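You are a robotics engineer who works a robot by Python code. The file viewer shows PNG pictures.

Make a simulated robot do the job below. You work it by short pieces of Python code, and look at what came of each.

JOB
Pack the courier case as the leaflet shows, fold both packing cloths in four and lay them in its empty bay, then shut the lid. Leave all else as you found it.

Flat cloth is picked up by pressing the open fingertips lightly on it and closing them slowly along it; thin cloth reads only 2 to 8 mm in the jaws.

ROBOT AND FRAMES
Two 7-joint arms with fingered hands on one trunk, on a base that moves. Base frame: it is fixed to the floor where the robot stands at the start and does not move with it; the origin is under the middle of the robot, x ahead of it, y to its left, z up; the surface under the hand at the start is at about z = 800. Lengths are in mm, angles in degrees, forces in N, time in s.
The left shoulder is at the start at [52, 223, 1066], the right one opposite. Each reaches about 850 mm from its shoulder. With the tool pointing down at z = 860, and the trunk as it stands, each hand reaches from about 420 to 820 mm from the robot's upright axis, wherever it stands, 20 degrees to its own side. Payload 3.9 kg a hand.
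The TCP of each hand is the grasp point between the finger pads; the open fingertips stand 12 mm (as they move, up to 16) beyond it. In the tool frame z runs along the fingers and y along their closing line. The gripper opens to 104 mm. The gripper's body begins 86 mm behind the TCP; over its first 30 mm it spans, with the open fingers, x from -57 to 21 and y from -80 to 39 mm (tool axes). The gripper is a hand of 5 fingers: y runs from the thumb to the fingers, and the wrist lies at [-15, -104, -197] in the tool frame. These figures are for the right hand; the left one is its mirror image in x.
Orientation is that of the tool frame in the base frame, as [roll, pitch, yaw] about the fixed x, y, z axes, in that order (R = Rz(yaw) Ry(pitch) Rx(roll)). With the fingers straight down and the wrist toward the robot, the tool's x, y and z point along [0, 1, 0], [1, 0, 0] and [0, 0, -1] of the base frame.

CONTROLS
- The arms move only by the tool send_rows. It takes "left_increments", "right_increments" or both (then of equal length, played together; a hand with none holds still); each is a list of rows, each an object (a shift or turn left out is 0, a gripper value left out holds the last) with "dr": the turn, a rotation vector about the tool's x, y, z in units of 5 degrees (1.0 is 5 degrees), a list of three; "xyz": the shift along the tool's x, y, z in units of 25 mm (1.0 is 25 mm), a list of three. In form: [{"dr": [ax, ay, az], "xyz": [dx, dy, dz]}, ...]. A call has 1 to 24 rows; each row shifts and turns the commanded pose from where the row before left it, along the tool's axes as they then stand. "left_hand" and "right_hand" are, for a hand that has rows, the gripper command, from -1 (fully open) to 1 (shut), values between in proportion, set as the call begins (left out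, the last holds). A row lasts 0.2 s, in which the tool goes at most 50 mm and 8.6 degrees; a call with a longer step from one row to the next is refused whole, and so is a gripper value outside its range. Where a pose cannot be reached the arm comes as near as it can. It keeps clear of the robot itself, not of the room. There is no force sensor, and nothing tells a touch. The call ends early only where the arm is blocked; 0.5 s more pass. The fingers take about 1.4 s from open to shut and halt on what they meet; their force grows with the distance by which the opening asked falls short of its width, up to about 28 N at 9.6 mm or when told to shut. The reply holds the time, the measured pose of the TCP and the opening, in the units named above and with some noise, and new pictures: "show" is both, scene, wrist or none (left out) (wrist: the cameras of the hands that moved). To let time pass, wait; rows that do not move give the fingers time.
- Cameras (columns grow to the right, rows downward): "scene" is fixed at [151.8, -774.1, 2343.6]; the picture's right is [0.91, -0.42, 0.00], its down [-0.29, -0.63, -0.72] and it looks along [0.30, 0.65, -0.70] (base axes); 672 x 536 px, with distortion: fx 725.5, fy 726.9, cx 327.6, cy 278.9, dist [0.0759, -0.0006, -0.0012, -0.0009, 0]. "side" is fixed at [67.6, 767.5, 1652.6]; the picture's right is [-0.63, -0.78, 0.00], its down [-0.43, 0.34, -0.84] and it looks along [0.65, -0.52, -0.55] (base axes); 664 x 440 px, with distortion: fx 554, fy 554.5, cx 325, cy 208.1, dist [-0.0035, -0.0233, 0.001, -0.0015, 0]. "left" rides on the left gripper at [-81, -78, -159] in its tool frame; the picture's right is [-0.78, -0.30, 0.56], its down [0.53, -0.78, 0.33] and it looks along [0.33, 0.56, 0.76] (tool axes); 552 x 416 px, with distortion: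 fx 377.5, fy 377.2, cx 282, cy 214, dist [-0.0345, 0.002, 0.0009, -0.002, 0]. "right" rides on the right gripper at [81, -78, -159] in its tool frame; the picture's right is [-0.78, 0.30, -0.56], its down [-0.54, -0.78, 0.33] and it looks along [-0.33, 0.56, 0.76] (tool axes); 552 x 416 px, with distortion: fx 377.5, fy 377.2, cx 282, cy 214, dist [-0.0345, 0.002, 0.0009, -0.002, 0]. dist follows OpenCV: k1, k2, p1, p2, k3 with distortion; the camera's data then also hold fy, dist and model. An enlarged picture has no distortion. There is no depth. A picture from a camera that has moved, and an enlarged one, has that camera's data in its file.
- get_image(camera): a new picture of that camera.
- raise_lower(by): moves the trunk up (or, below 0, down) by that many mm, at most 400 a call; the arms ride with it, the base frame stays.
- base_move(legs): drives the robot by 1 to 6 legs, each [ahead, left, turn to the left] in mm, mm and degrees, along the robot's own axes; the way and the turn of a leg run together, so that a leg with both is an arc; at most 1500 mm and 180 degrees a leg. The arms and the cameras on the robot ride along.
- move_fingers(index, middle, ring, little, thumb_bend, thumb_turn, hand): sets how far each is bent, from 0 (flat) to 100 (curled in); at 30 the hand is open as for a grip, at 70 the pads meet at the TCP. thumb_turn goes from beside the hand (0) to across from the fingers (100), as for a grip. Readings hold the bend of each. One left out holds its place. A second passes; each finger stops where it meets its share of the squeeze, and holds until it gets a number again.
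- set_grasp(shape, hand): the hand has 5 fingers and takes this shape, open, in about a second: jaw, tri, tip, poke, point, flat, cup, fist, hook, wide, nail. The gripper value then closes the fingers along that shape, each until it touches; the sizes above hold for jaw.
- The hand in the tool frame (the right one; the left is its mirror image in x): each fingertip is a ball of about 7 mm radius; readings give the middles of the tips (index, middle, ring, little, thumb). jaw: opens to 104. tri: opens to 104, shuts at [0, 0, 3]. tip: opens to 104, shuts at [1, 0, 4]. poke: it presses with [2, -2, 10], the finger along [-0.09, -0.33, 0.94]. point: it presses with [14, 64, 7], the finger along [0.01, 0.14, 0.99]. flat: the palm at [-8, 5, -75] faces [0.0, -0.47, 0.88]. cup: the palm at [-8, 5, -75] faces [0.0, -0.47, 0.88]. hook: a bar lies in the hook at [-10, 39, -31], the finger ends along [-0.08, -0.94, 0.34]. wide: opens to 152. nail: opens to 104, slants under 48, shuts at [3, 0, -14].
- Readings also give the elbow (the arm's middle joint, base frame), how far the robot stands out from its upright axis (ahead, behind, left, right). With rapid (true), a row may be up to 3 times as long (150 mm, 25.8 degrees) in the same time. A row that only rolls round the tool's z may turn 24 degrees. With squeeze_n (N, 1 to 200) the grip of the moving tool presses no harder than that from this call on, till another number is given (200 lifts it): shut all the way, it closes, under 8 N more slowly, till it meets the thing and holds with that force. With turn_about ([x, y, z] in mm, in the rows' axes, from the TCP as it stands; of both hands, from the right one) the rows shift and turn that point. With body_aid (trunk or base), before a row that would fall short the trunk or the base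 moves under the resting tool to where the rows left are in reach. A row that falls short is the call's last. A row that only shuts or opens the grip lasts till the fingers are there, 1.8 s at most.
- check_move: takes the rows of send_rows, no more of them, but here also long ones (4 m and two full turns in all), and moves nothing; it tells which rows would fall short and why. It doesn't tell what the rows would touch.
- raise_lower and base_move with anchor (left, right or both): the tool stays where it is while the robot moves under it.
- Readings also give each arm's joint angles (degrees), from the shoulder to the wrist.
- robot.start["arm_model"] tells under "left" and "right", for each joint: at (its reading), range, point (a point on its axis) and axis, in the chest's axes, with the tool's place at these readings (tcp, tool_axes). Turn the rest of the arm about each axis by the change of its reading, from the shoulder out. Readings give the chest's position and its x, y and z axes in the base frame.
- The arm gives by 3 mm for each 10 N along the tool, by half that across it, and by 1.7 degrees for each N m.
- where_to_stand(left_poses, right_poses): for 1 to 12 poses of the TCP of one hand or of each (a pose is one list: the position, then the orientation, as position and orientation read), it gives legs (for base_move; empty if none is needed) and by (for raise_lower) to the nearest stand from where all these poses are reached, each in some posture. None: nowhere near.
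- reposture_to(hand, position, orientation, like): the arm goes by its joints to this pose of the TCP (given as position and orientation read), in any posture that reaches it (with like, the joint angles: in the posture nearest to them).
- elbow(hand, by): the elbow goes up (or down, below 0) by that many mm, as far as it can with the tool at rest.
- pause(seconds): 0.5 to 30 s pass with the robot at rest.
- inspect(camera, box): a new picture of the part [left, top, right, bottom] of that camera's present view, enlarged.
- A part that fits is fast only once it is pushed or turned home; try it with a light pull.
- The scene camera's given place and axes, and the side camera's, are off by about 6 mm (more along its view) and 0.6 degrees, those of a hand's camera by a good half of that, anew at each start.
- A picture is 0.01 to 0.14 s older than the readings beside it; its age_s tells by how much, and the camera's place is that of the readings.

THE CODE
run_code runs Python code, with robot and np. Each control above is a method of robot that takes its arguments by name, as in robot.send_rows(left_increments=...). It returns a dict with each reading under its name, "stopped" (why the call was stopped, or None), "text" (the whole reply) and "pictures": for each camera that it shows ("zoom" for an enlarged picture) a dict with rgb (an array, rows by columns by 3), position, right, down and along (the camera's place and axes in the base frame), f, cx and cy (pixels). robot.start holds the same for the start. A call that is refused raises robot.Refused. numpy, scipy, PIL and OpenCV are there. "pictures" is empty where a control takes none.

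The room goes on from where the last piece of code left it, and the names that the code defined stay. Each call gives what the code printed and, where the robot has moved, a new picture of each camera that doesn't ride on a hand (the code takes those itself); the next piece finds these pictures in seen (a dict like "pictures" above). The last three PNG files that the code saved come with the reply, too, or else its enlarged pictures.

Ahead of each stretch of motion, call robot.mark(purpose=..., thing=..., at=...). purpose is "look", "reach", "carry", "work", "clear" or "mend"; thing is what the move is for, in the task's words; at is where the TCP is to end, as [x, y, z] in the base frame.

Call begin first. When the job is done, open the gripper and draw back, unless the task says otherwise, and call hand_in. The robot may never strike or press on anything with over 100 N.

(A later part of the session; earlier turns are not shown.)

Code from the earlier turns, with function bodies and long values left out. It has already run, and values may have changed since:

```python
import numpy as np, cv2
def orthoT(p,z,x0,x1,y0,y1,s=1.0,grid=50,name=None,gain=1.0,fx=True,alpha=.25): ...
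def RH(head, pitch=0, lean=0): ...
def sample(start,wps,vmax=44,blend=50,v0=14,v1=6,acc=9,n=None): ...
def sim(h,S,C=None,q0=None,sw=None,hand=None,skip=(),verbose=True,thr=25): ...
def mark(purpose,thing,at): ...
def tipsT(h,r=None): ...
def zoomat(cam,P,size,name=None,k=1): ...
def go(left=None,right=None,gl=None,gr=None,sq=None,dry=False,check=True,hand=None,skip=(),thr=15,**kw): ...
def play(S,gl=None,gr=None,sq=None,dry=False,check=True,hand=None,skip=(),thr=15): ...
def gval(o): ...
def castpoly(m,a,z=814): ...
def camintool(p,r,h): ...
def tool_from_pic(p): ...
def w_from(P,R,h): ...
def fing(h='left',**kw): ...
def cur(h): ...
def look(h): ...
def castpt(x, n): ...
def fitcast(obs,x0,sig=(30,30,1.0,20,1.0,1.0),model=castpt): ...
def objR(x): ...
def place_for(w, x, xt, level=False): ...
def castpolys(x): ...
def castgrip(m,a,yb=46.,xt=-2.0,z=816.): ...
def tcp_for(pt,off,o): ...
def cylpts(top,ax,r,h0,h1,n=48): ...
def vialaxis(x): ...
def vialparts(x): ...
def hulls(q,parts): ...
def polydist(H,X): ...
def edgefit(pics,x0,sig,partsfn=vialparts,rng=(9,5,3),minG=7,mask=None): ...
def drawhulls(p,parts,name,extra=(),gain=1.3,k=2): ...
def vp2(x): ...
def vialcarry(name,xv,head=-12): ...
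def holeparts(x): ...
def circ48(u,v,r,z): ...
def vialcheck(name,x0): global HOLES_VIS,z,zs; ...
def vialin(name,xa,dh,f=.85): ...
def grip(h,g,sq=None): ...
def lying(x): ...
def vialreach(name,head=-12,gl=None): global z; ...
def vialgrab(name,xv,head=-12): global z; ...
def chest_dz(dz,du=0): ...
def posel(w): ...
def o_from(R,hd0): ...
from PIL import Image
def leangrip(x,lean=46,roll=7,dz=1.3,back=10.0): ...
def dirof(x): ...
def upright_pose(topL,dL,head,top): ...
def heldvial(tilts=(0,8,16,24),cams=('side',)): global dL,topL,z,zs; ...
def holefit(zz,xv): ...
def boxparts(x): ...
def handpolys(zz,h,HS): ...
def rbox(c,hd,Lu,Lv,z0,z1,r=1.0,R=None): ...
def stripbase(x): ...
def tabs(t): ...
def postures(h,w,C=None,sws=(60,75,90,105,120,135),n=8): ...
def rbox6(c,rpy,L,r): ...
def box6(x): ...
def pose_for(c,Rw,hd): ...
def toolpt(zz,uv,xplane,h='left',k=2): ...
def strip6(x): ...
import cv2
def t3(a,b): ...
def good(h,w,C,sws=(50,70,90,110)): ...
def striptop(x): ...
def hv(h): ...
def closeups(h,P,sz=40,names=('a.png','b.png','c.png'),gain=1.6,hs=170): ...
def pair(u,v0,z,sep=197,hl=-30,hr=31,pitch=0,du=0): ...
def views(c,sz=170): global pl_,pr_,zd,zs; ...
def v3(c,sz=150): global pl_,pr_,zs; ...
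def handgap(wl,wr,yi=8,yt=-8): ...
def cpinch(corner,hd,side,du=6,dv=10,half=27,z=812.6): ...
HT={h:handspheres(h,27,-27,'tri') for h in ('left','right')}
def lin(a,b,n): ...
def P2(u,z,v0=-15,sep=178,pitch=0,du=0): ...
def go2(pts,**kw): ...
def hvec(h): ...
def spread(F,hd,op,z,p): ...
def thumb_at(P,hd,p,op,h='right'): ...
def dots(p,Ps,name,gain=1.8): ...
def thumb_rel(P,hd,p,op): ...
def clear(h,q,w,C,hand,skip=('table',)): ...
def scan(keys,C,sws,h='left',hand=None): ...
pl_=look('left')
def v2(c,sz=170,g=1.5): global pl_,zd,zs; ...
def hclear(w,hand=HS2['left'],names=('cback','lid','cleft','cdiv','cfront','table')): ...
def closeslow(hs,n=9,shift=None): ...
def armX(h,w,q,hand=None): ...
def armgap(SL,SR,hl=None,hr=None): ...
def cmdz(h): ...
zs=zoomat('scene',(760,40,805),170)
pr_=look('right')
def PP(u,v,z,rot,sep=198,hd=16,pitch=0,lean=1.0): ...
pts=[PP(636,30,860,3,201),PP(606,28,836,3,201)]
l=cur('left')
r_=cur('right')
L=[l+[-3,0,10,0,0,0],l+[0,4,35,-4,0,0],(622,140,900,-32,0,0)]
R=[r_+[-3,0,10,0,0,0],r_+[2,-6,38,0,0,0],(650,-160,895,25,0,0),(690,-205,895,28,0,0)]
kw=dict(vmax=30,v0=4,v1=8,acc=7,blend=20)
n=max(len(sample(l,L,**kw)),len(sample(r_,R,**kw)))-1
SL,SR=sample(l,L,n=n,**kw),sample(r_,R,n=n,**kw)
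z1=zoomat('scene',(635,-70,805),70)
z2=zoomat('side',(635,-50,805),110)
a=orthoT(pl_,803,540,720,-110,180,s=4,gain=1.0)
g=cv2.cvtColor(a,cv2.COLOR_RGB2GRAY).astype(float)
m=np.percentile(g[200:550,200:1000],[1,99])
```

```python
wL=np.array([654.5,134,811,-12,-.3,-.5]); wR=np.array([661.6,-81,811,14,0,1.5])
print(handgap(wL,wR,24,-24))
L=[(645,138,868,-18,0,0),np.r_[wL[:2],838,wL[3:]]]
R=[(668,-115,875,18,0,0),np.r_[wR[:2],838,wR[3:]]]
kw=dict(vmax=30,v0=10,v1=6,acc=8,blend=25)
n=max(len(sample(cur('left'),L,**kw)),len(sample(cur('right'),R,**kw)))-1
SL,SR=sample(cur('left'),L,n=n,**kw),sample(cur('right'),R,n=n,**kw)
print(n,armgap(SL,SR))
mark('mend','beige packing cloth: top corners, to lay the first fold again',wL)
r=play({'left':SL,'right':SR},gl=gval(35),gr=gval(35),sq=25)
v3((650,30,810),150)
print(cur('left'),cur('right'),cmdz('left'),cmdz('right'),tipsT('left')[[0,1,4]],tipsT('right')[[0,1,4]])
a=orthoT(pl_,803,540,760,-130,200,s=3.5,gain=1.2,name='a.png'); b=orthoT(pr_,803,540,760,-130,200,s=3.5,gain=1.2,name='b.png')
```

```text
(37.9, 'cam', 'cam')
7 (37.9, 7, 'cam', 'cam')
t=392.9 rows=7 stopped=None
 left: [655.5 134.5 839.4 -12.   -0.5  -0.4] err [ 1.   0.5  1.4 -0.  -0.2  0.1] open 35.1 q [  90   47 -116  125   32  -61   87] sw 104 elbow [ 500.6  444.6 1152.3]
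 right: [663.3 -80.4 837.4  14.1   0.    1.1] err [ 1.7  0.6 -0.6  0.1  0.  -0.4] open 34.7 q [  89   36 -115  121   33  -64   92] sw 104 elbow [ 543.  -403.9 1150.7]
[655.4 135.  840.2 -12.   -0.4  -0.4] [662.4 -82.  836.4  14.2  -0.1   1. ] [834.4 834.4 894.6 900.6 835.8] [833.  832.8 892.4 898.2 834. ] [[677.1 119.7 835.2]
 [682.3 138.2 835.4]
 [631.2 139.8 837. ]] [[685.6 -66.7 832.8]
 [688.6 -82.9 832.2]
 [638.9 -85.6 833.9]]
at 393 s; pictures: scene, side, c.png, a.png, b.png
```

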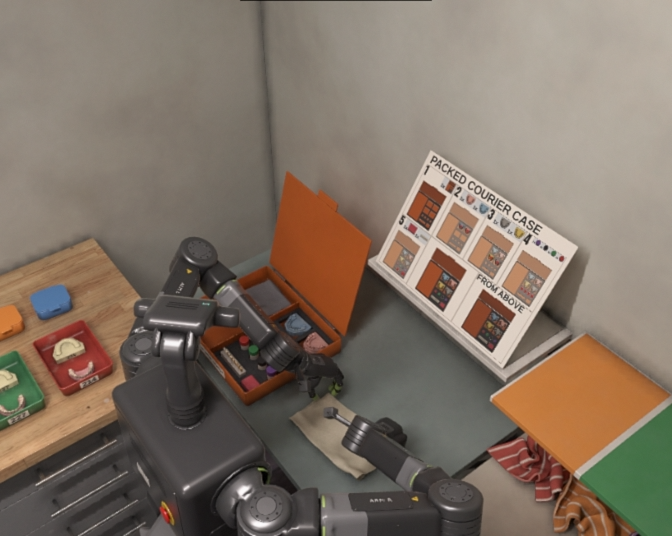

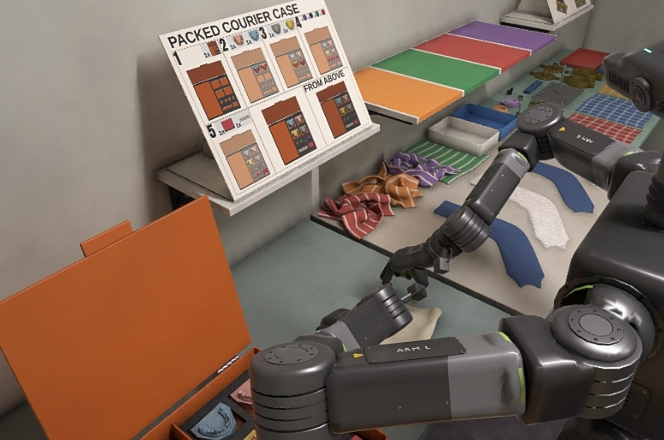

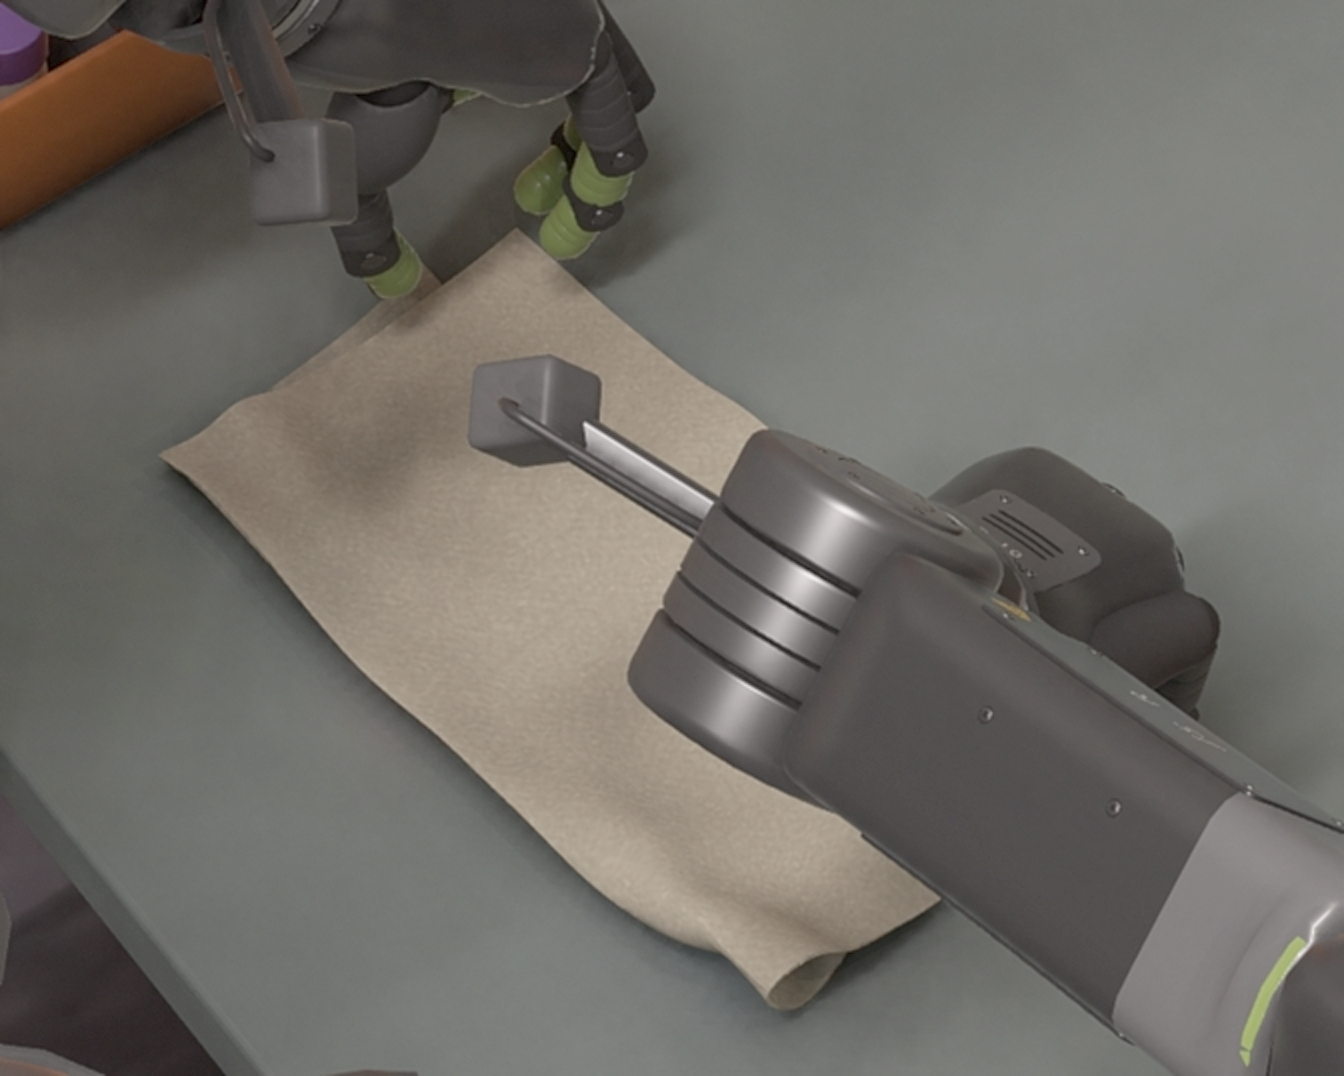

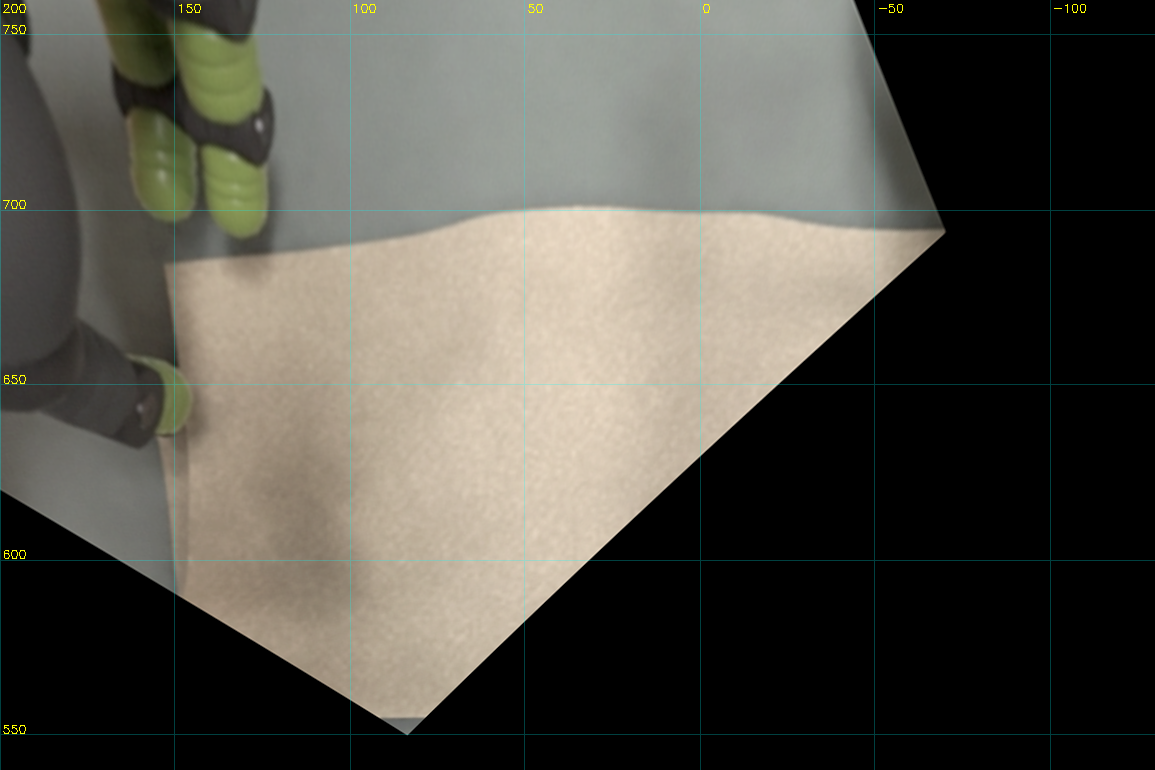

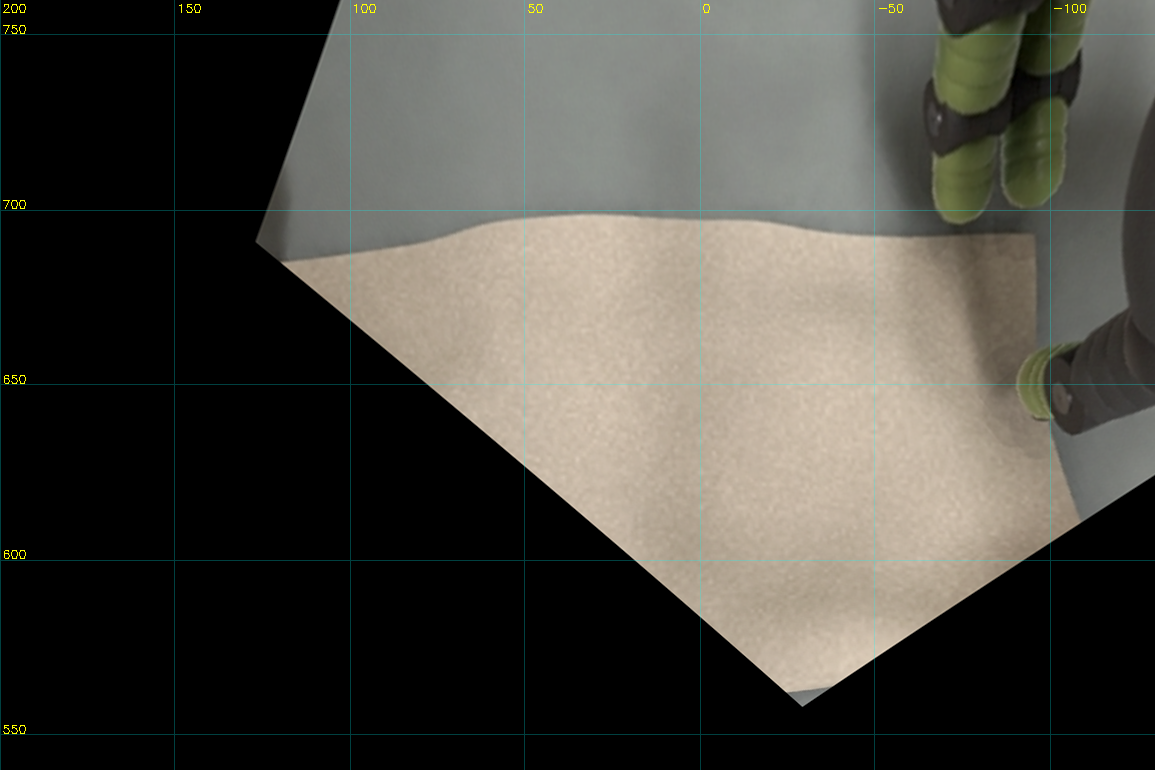

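```python
l=cur('left'); r_=cur('right')
wL=l+[-3,-2,-27.3,0,.2,0]; wR=r_+[-2,0.5,-26.2,0,.8,0]
r=go(left=[wL],right=[wR],vmax=12,v0=10,v1=3,acc=5)
print(cmdz('left'),cmdz('right'),tipsT('left')[[0,1,4]],tipsT('right')[[0,1,4]])
sh={'left':RH(*wL[3:]).T@np.array([0,-5,0]),'right':RH(*wR[3:]).T@np.array([0,5,0])}
r=closeslow(['left','right'],n=9,shift=sh)
v3((650,30,810),150)
```

```text
t=393.9 rows=3 stopped=None
 left: [651.5 132.5 812.2 -12.1  -0.3  -0.4] err [-0.9 -0.5 -0.7 -0.1 -0.1  0. ] open 35.1 q [  86   46 -116  123   27  -60   89] sw 104 elbow [ 499.9  440.9 1132.7]
 right: [661.6 -81.5 812.8  14.    0.9   1.2] err [ 1.2 -0.   2.6 -0.2  0.2  0.2] open 35.3 q [  86   35 -116  120   28  -63   95] sw 104 elbow [ 543.2 -397.9 1132.4]
[807.2 807.2 867.2 873.2 808.4] [807.2 806.8 866.  871.8 807.4] [[673.2 117.7 808. ]
 [678.4 136.3 808.3]
 [626.7 138.7 810.1]] [[684.  -67.9 808.7]
 [686.9 -84.1 808. ]
 [637.3 -86.7 808.9]]
left None [652.4 128.6 814.8 -12.1  -0.2  -0.4] open 0.0 [[-9.3, 2.3, 3.8], [8.3, 3.2, 3.5], [-0.1, -8.0, 4.2]] [70.0, 71.0, 97.0, 97.0, 70.0, 100.0]
right None [660.9 -73.9 814.5  14.    1.    1.2] open 0.0 [[9.1, 1.8, 3.8], [-8.1, 0.6, 5.0], [-1.1, -13.5, 3.9]] [70.0, 71.0, 97.0, 98.0, 70.0, 100.0]
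at 396 s; pictures: scene, side, a.png, b.png, c.png
```

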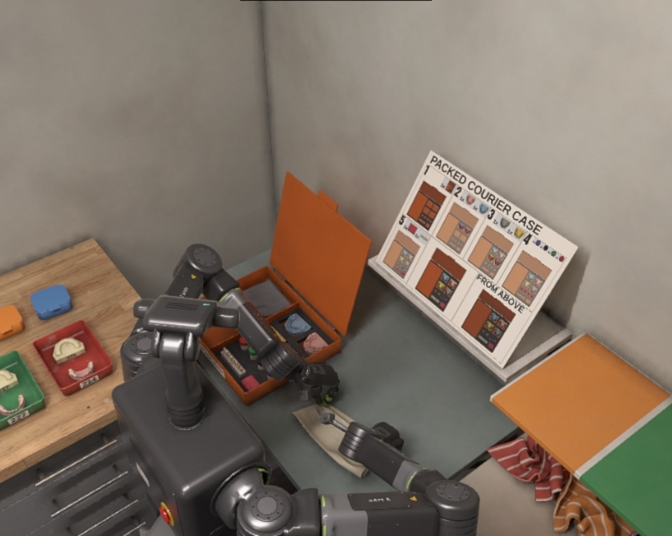

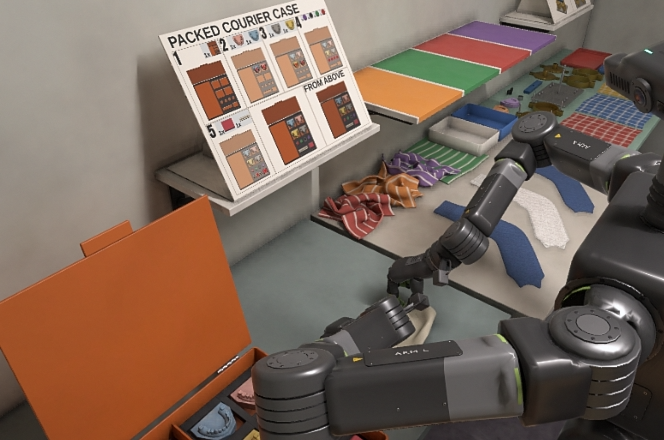

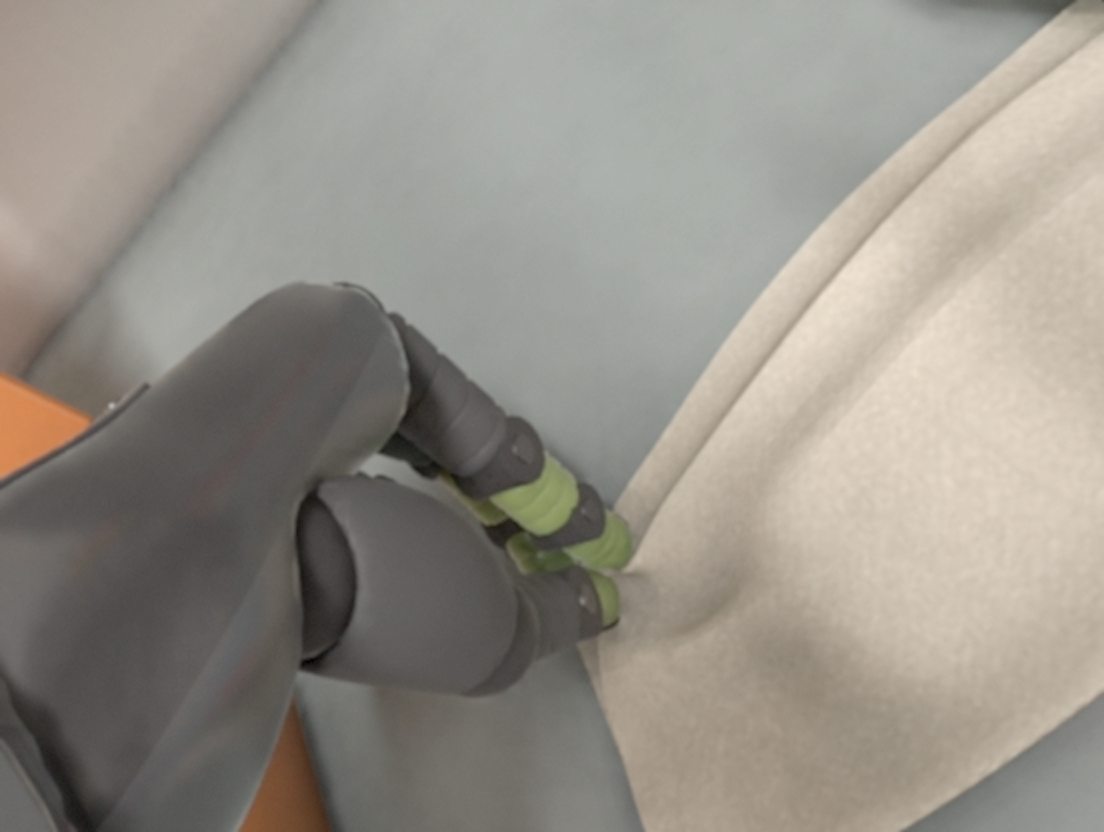

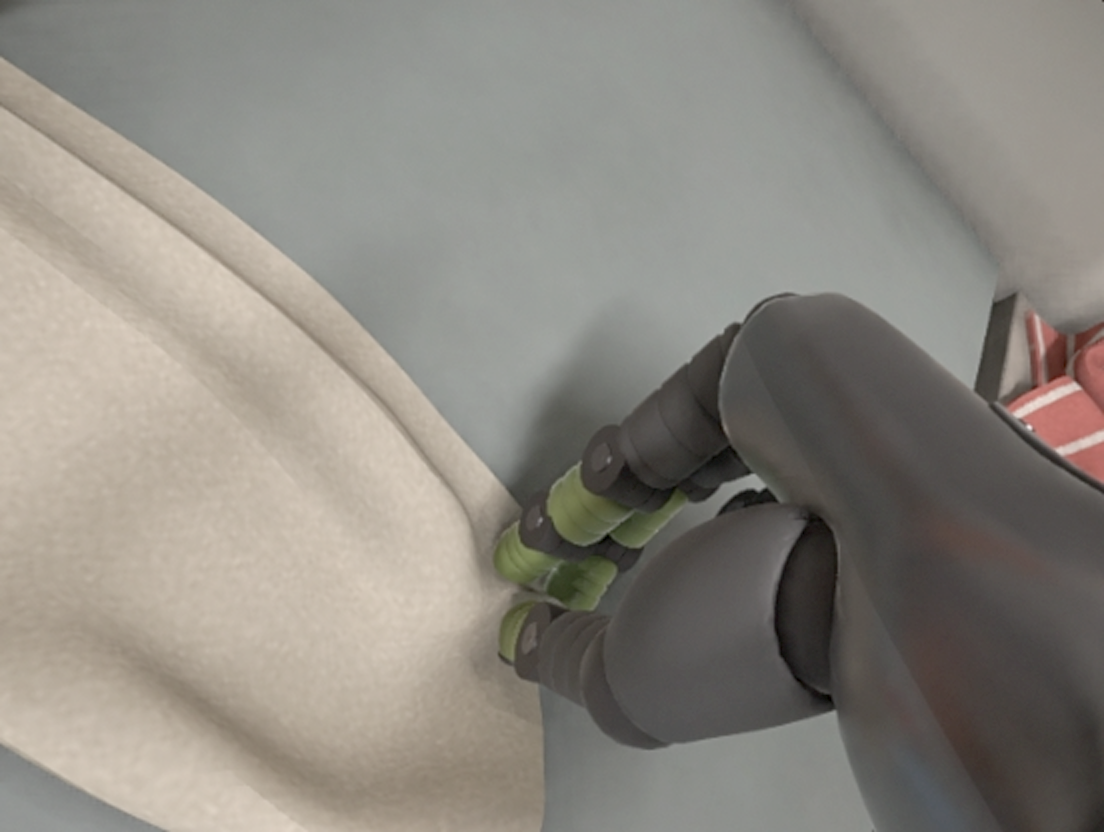

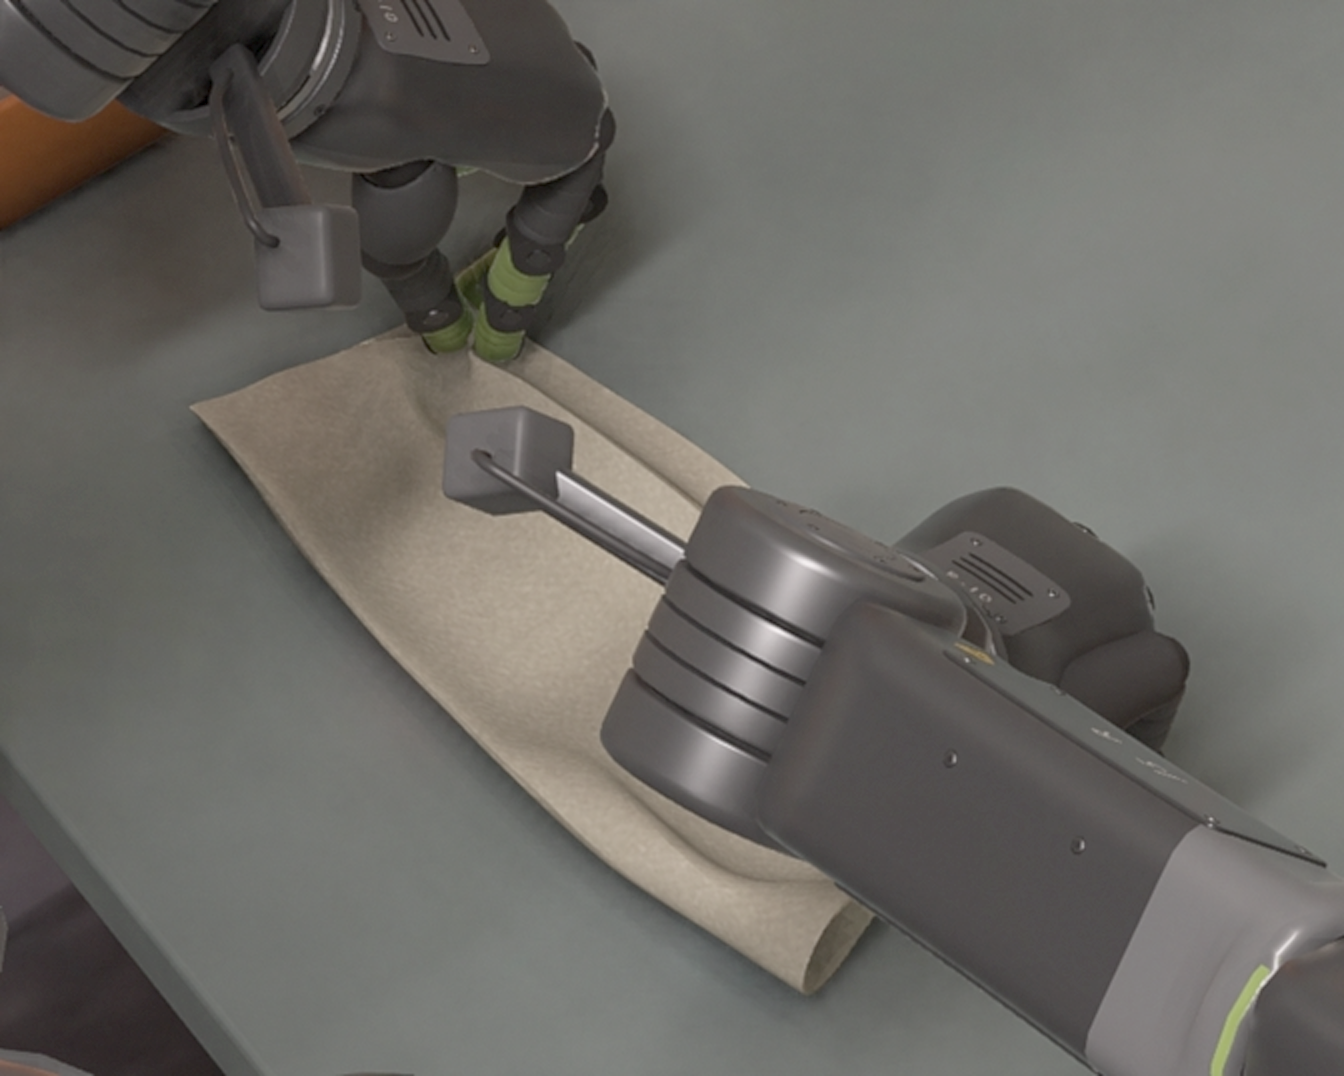

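```python
l=cur('left'); r_=cur('right'); print(l,r_)
r=go(left=[l+[0,0,14,0,0,0],l+[-8,0,42,0,0,0]],right=[r_+[0,0,14,0,0,0],r_+[-8,0,42,0,0,0]],vmax=12,v0=5,v1=6,acc=4,blend=10)
v3((650,30,820),150)
```

```text
[651.5 127.7 814.5 -12.   -0.1  -0.4] [660.4 -74.2 813.7  14.2   0.9   1.1]
t=398.1 rows=5 stopped=None
 left: [645.7 128.  853.  -11.9  -0.4  -0.4] err [ 2.2  0.4 -3.5  0.1 -0.3 -0. ] open 0.0 q [  91   47 -115  129   33  -64   88] sw 103 elbow [ 498.8  446.7 1158.6]
 right: [652.9 -75.6 852.4  14.    0.9   1.2] err [ 0.5 -1.4 -3.3 -0.2  0.   0.1] open 0.0 q [  91   35 -114  124   34  -66   94] sw 104 elbow [ 546.1 -401.7 1160.5]
at 398 s; pictures: scene, side, a.png, b.png, c.png
```

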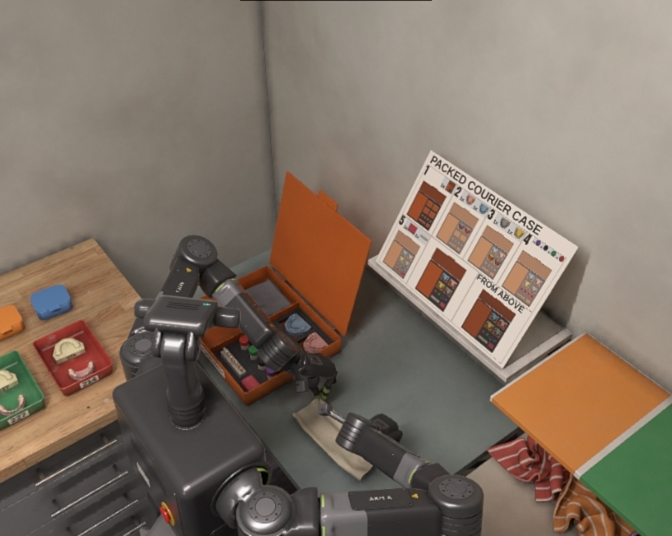

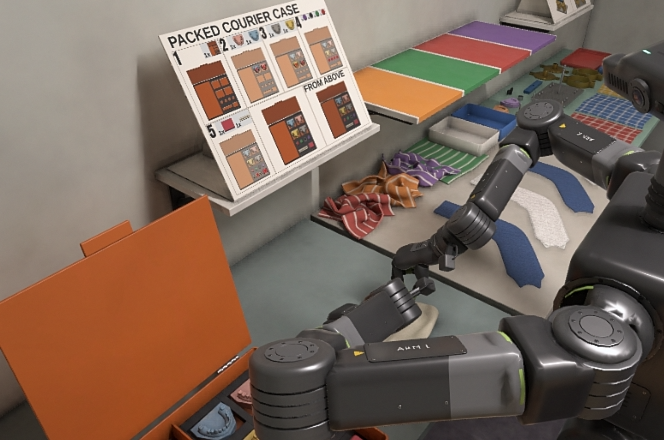

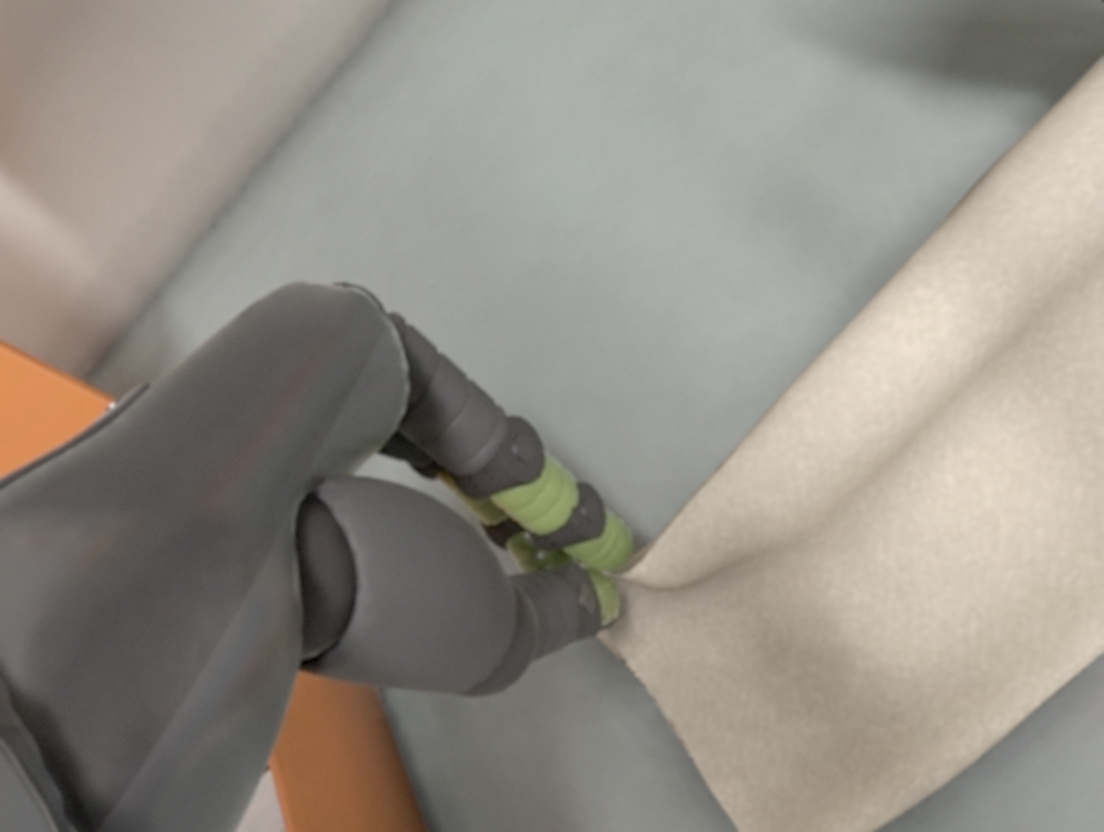

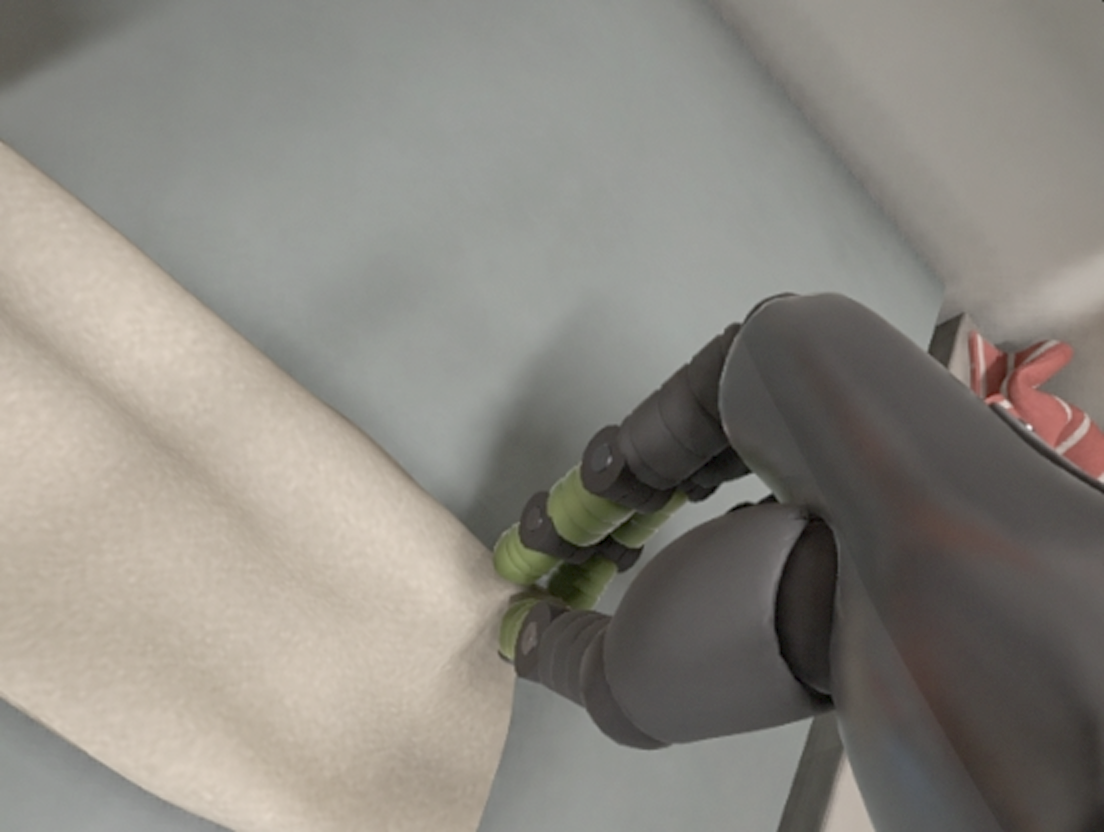

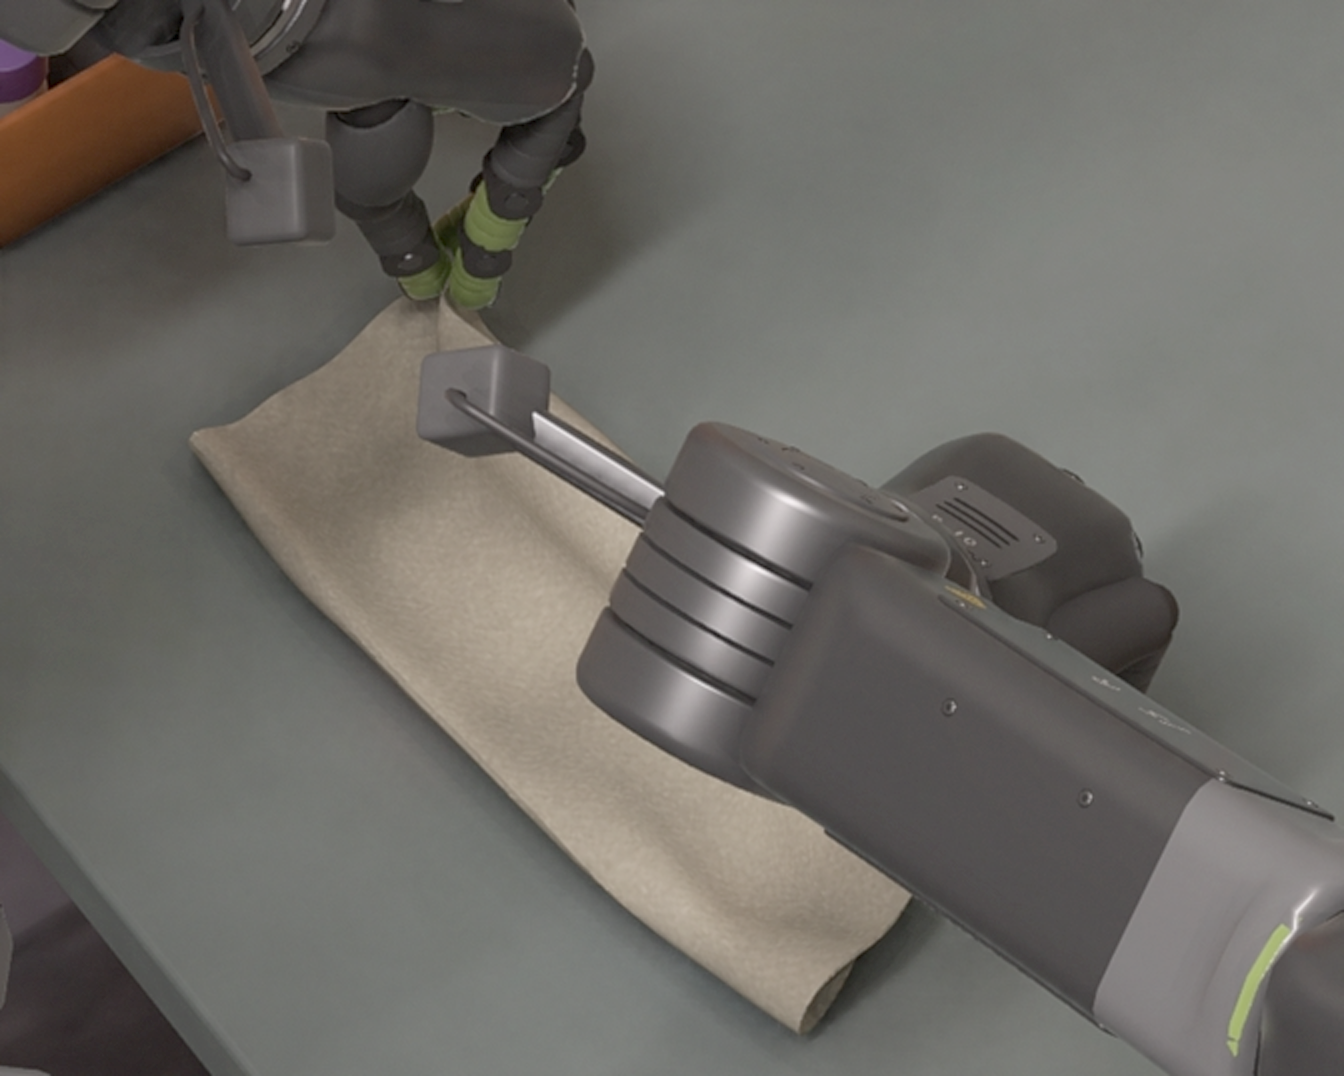

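```python
l=cur('left'); r_=cur('right')
def PQ(u,z,p,v=26.5,rot=2,sep=203): return PP(u,v,z,rot,sep,hd=13,pitch=p,lean=.8)
pts=[PQ(622,886,-9),PQ(580,908,-20)]
print([handgap(*p) for p in pts])
go2(pts,dry=True,thr=30,skip=('table','beige_cloth'),vmax=18,v0=8,v1=6,acc=5)
r=go2(pts,vmax=18,v0=8,v1=6,acc=5)
v3((650,30,820),150)
```

```text
[(12.6, 'cam', 'cam'), (-3.4, 'cam', 'cam')]
left n=8 margin(12, 'j4', 6) fails[] q_end [ 102   46 -111  132   69  -70   79] {}
right n=8 margin(18, 'j4', 4) fails[] q_end [ 101   33 -108  126   71  -72   82] {}
every row is in reach
left fingertips at the last pose, as now bent (base frame): [[535.0, 235.0, 904.0], [537.0, 252.0, 903.0], [554.0, 270.0, 971.0], [555.0, 282.0, 976.0], [526.0, 245.0, 908.0]]
right fingertips at the last pose, as now bent (base frame): [[583.0, 56.0, 903.0], [590.0, 41.0, 902.0], [615.0, 33.0, 970.0], [621.0, 23.0, 975.0], [575.0, 41.0, 908.0]]
t=400.1 rows=8 stopped=None
 left: [574.5 127.1 909.1 -11.2 -20.2  -0.5] err [-2.  -0.8  1.1 -0.2 -0.2  0.3] open 0.0 q [ 102   46 -110  132   69  -71   79] sw 103 elbow [ 504.1  440.2 1209.6]
 right: [584.  -74.5 907.8  14.8 -20.2   1. ] err [ 0.4  0.4 -0.2 -0.2 -0.2  0.2] open 0.0 q [ 101   33 -108  126   70  -71   83] sw 104 elbow [ 549.2 -391.7 1211.4]
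at 400 s; pictures: scene, side, a.png, b.png, c.png
```

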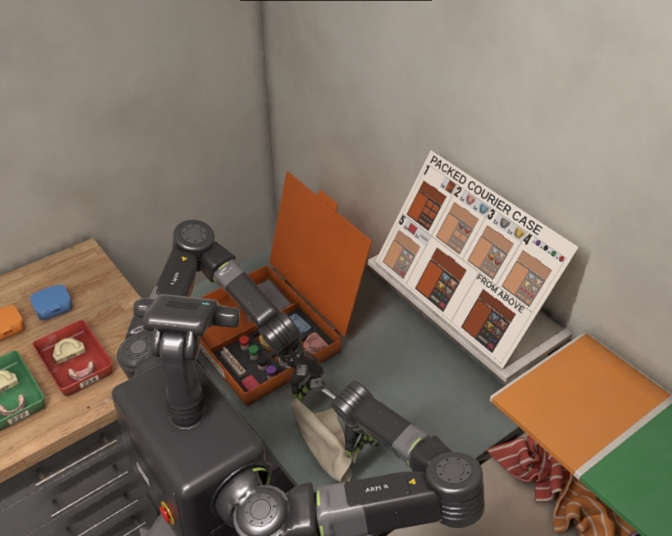

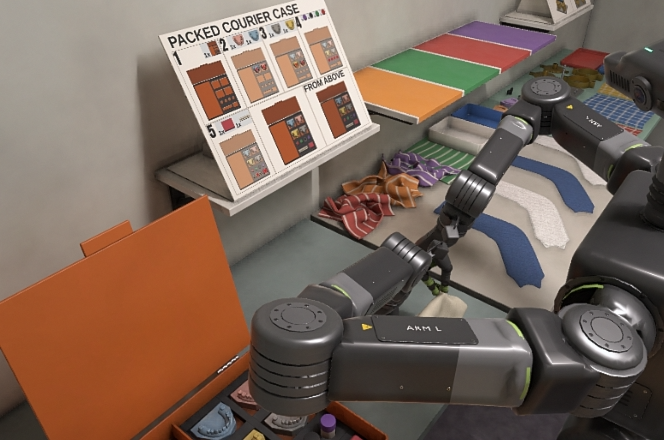

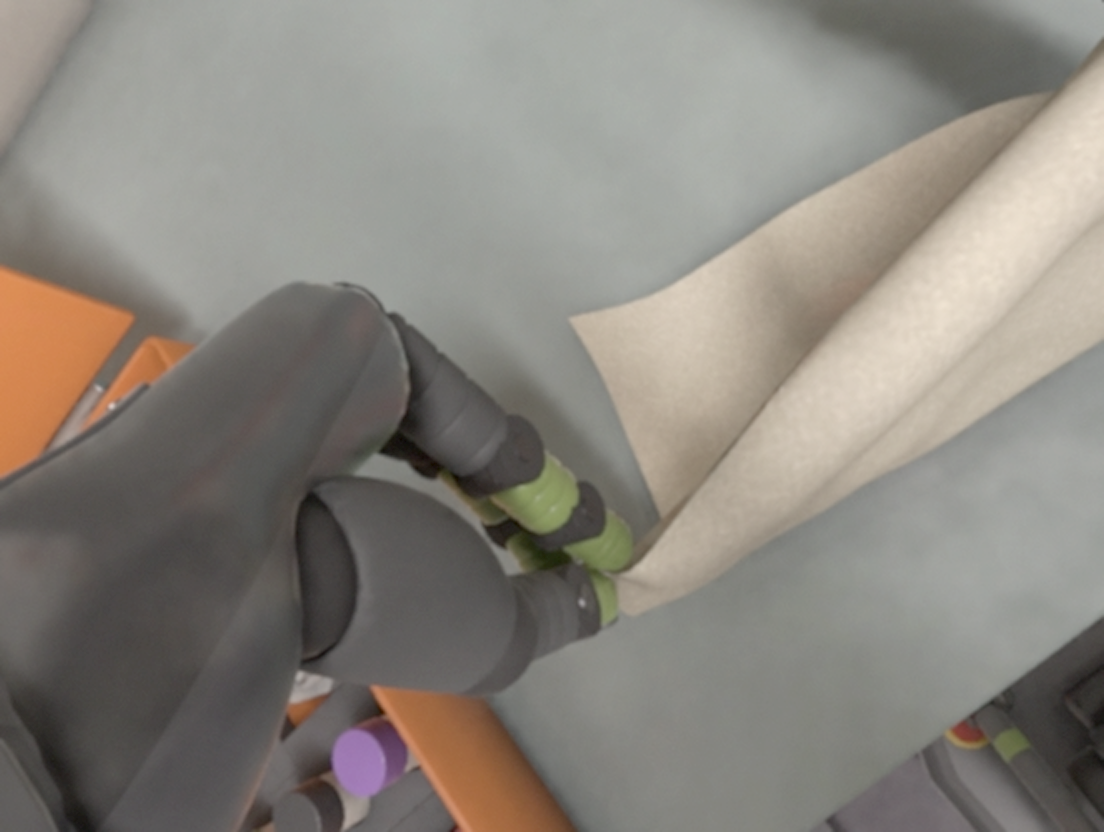

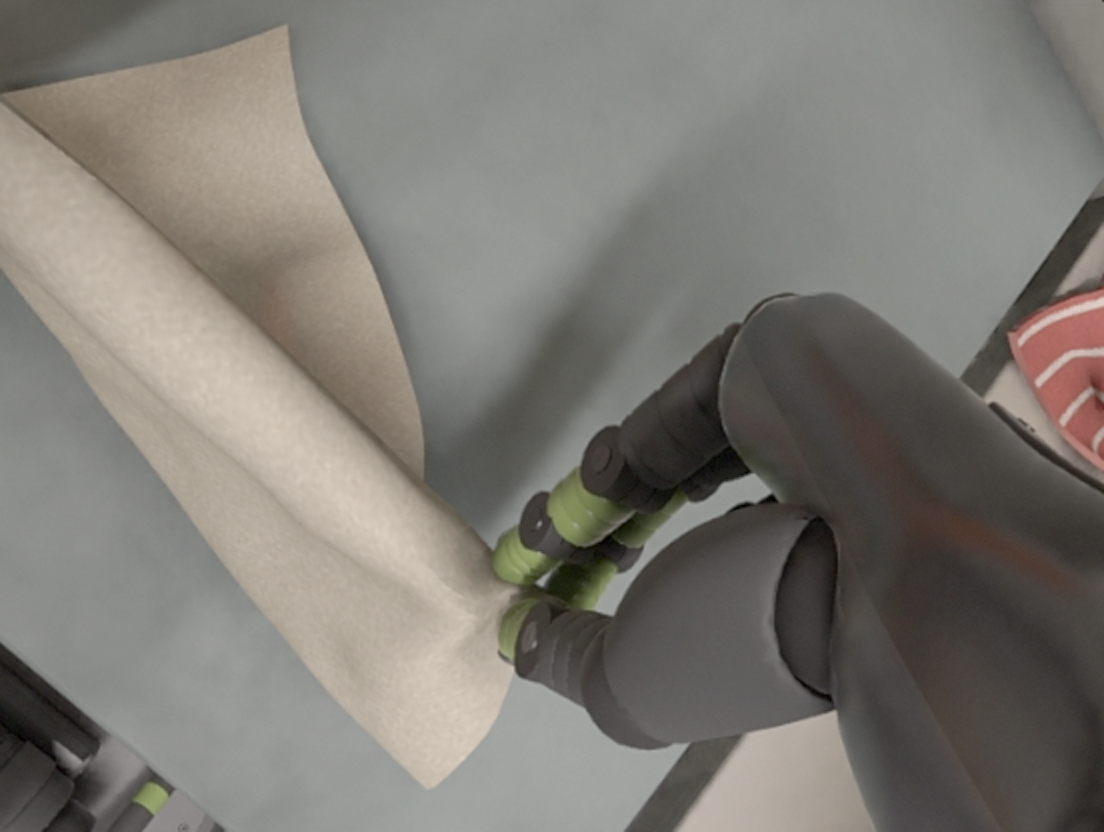

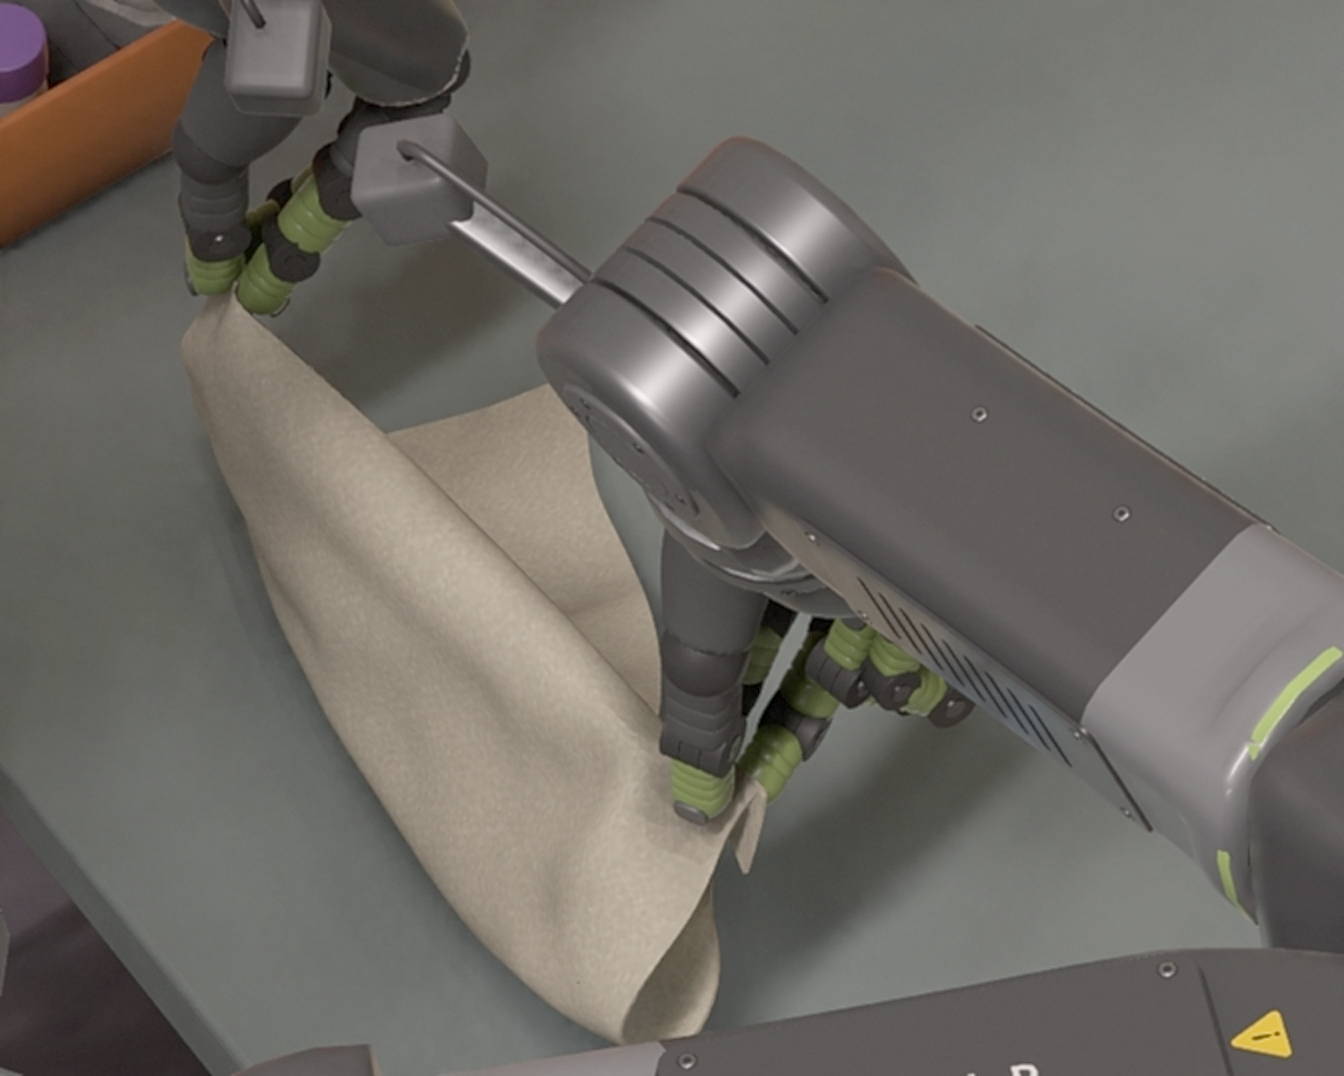

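```python
print('camera distance',np.linalg.norm(np.array(pl_['position'])-np.array(pr_['position'])))
z1=zoomat('scene',(580,-82,870),56); drawhulls(z1,[],'a.png',gain=1.7)
z2=zoomat('side',(585,-70,870),90); drawhulls(z2,[],'b.png',gain=1.5)
a=orthoT(pl_,803,520,740,-130,200,s=2.4,gain=1.2); b=orthoT(pr_,803,520,740,-130,200,s=2.4,gain=1.2)
Image.fromarray(np.vstack([a,b])).save('c.png')
```

```text
camera distance 57.07976874515173
at 400 s; pictures: a.png, b.png, c.png
```

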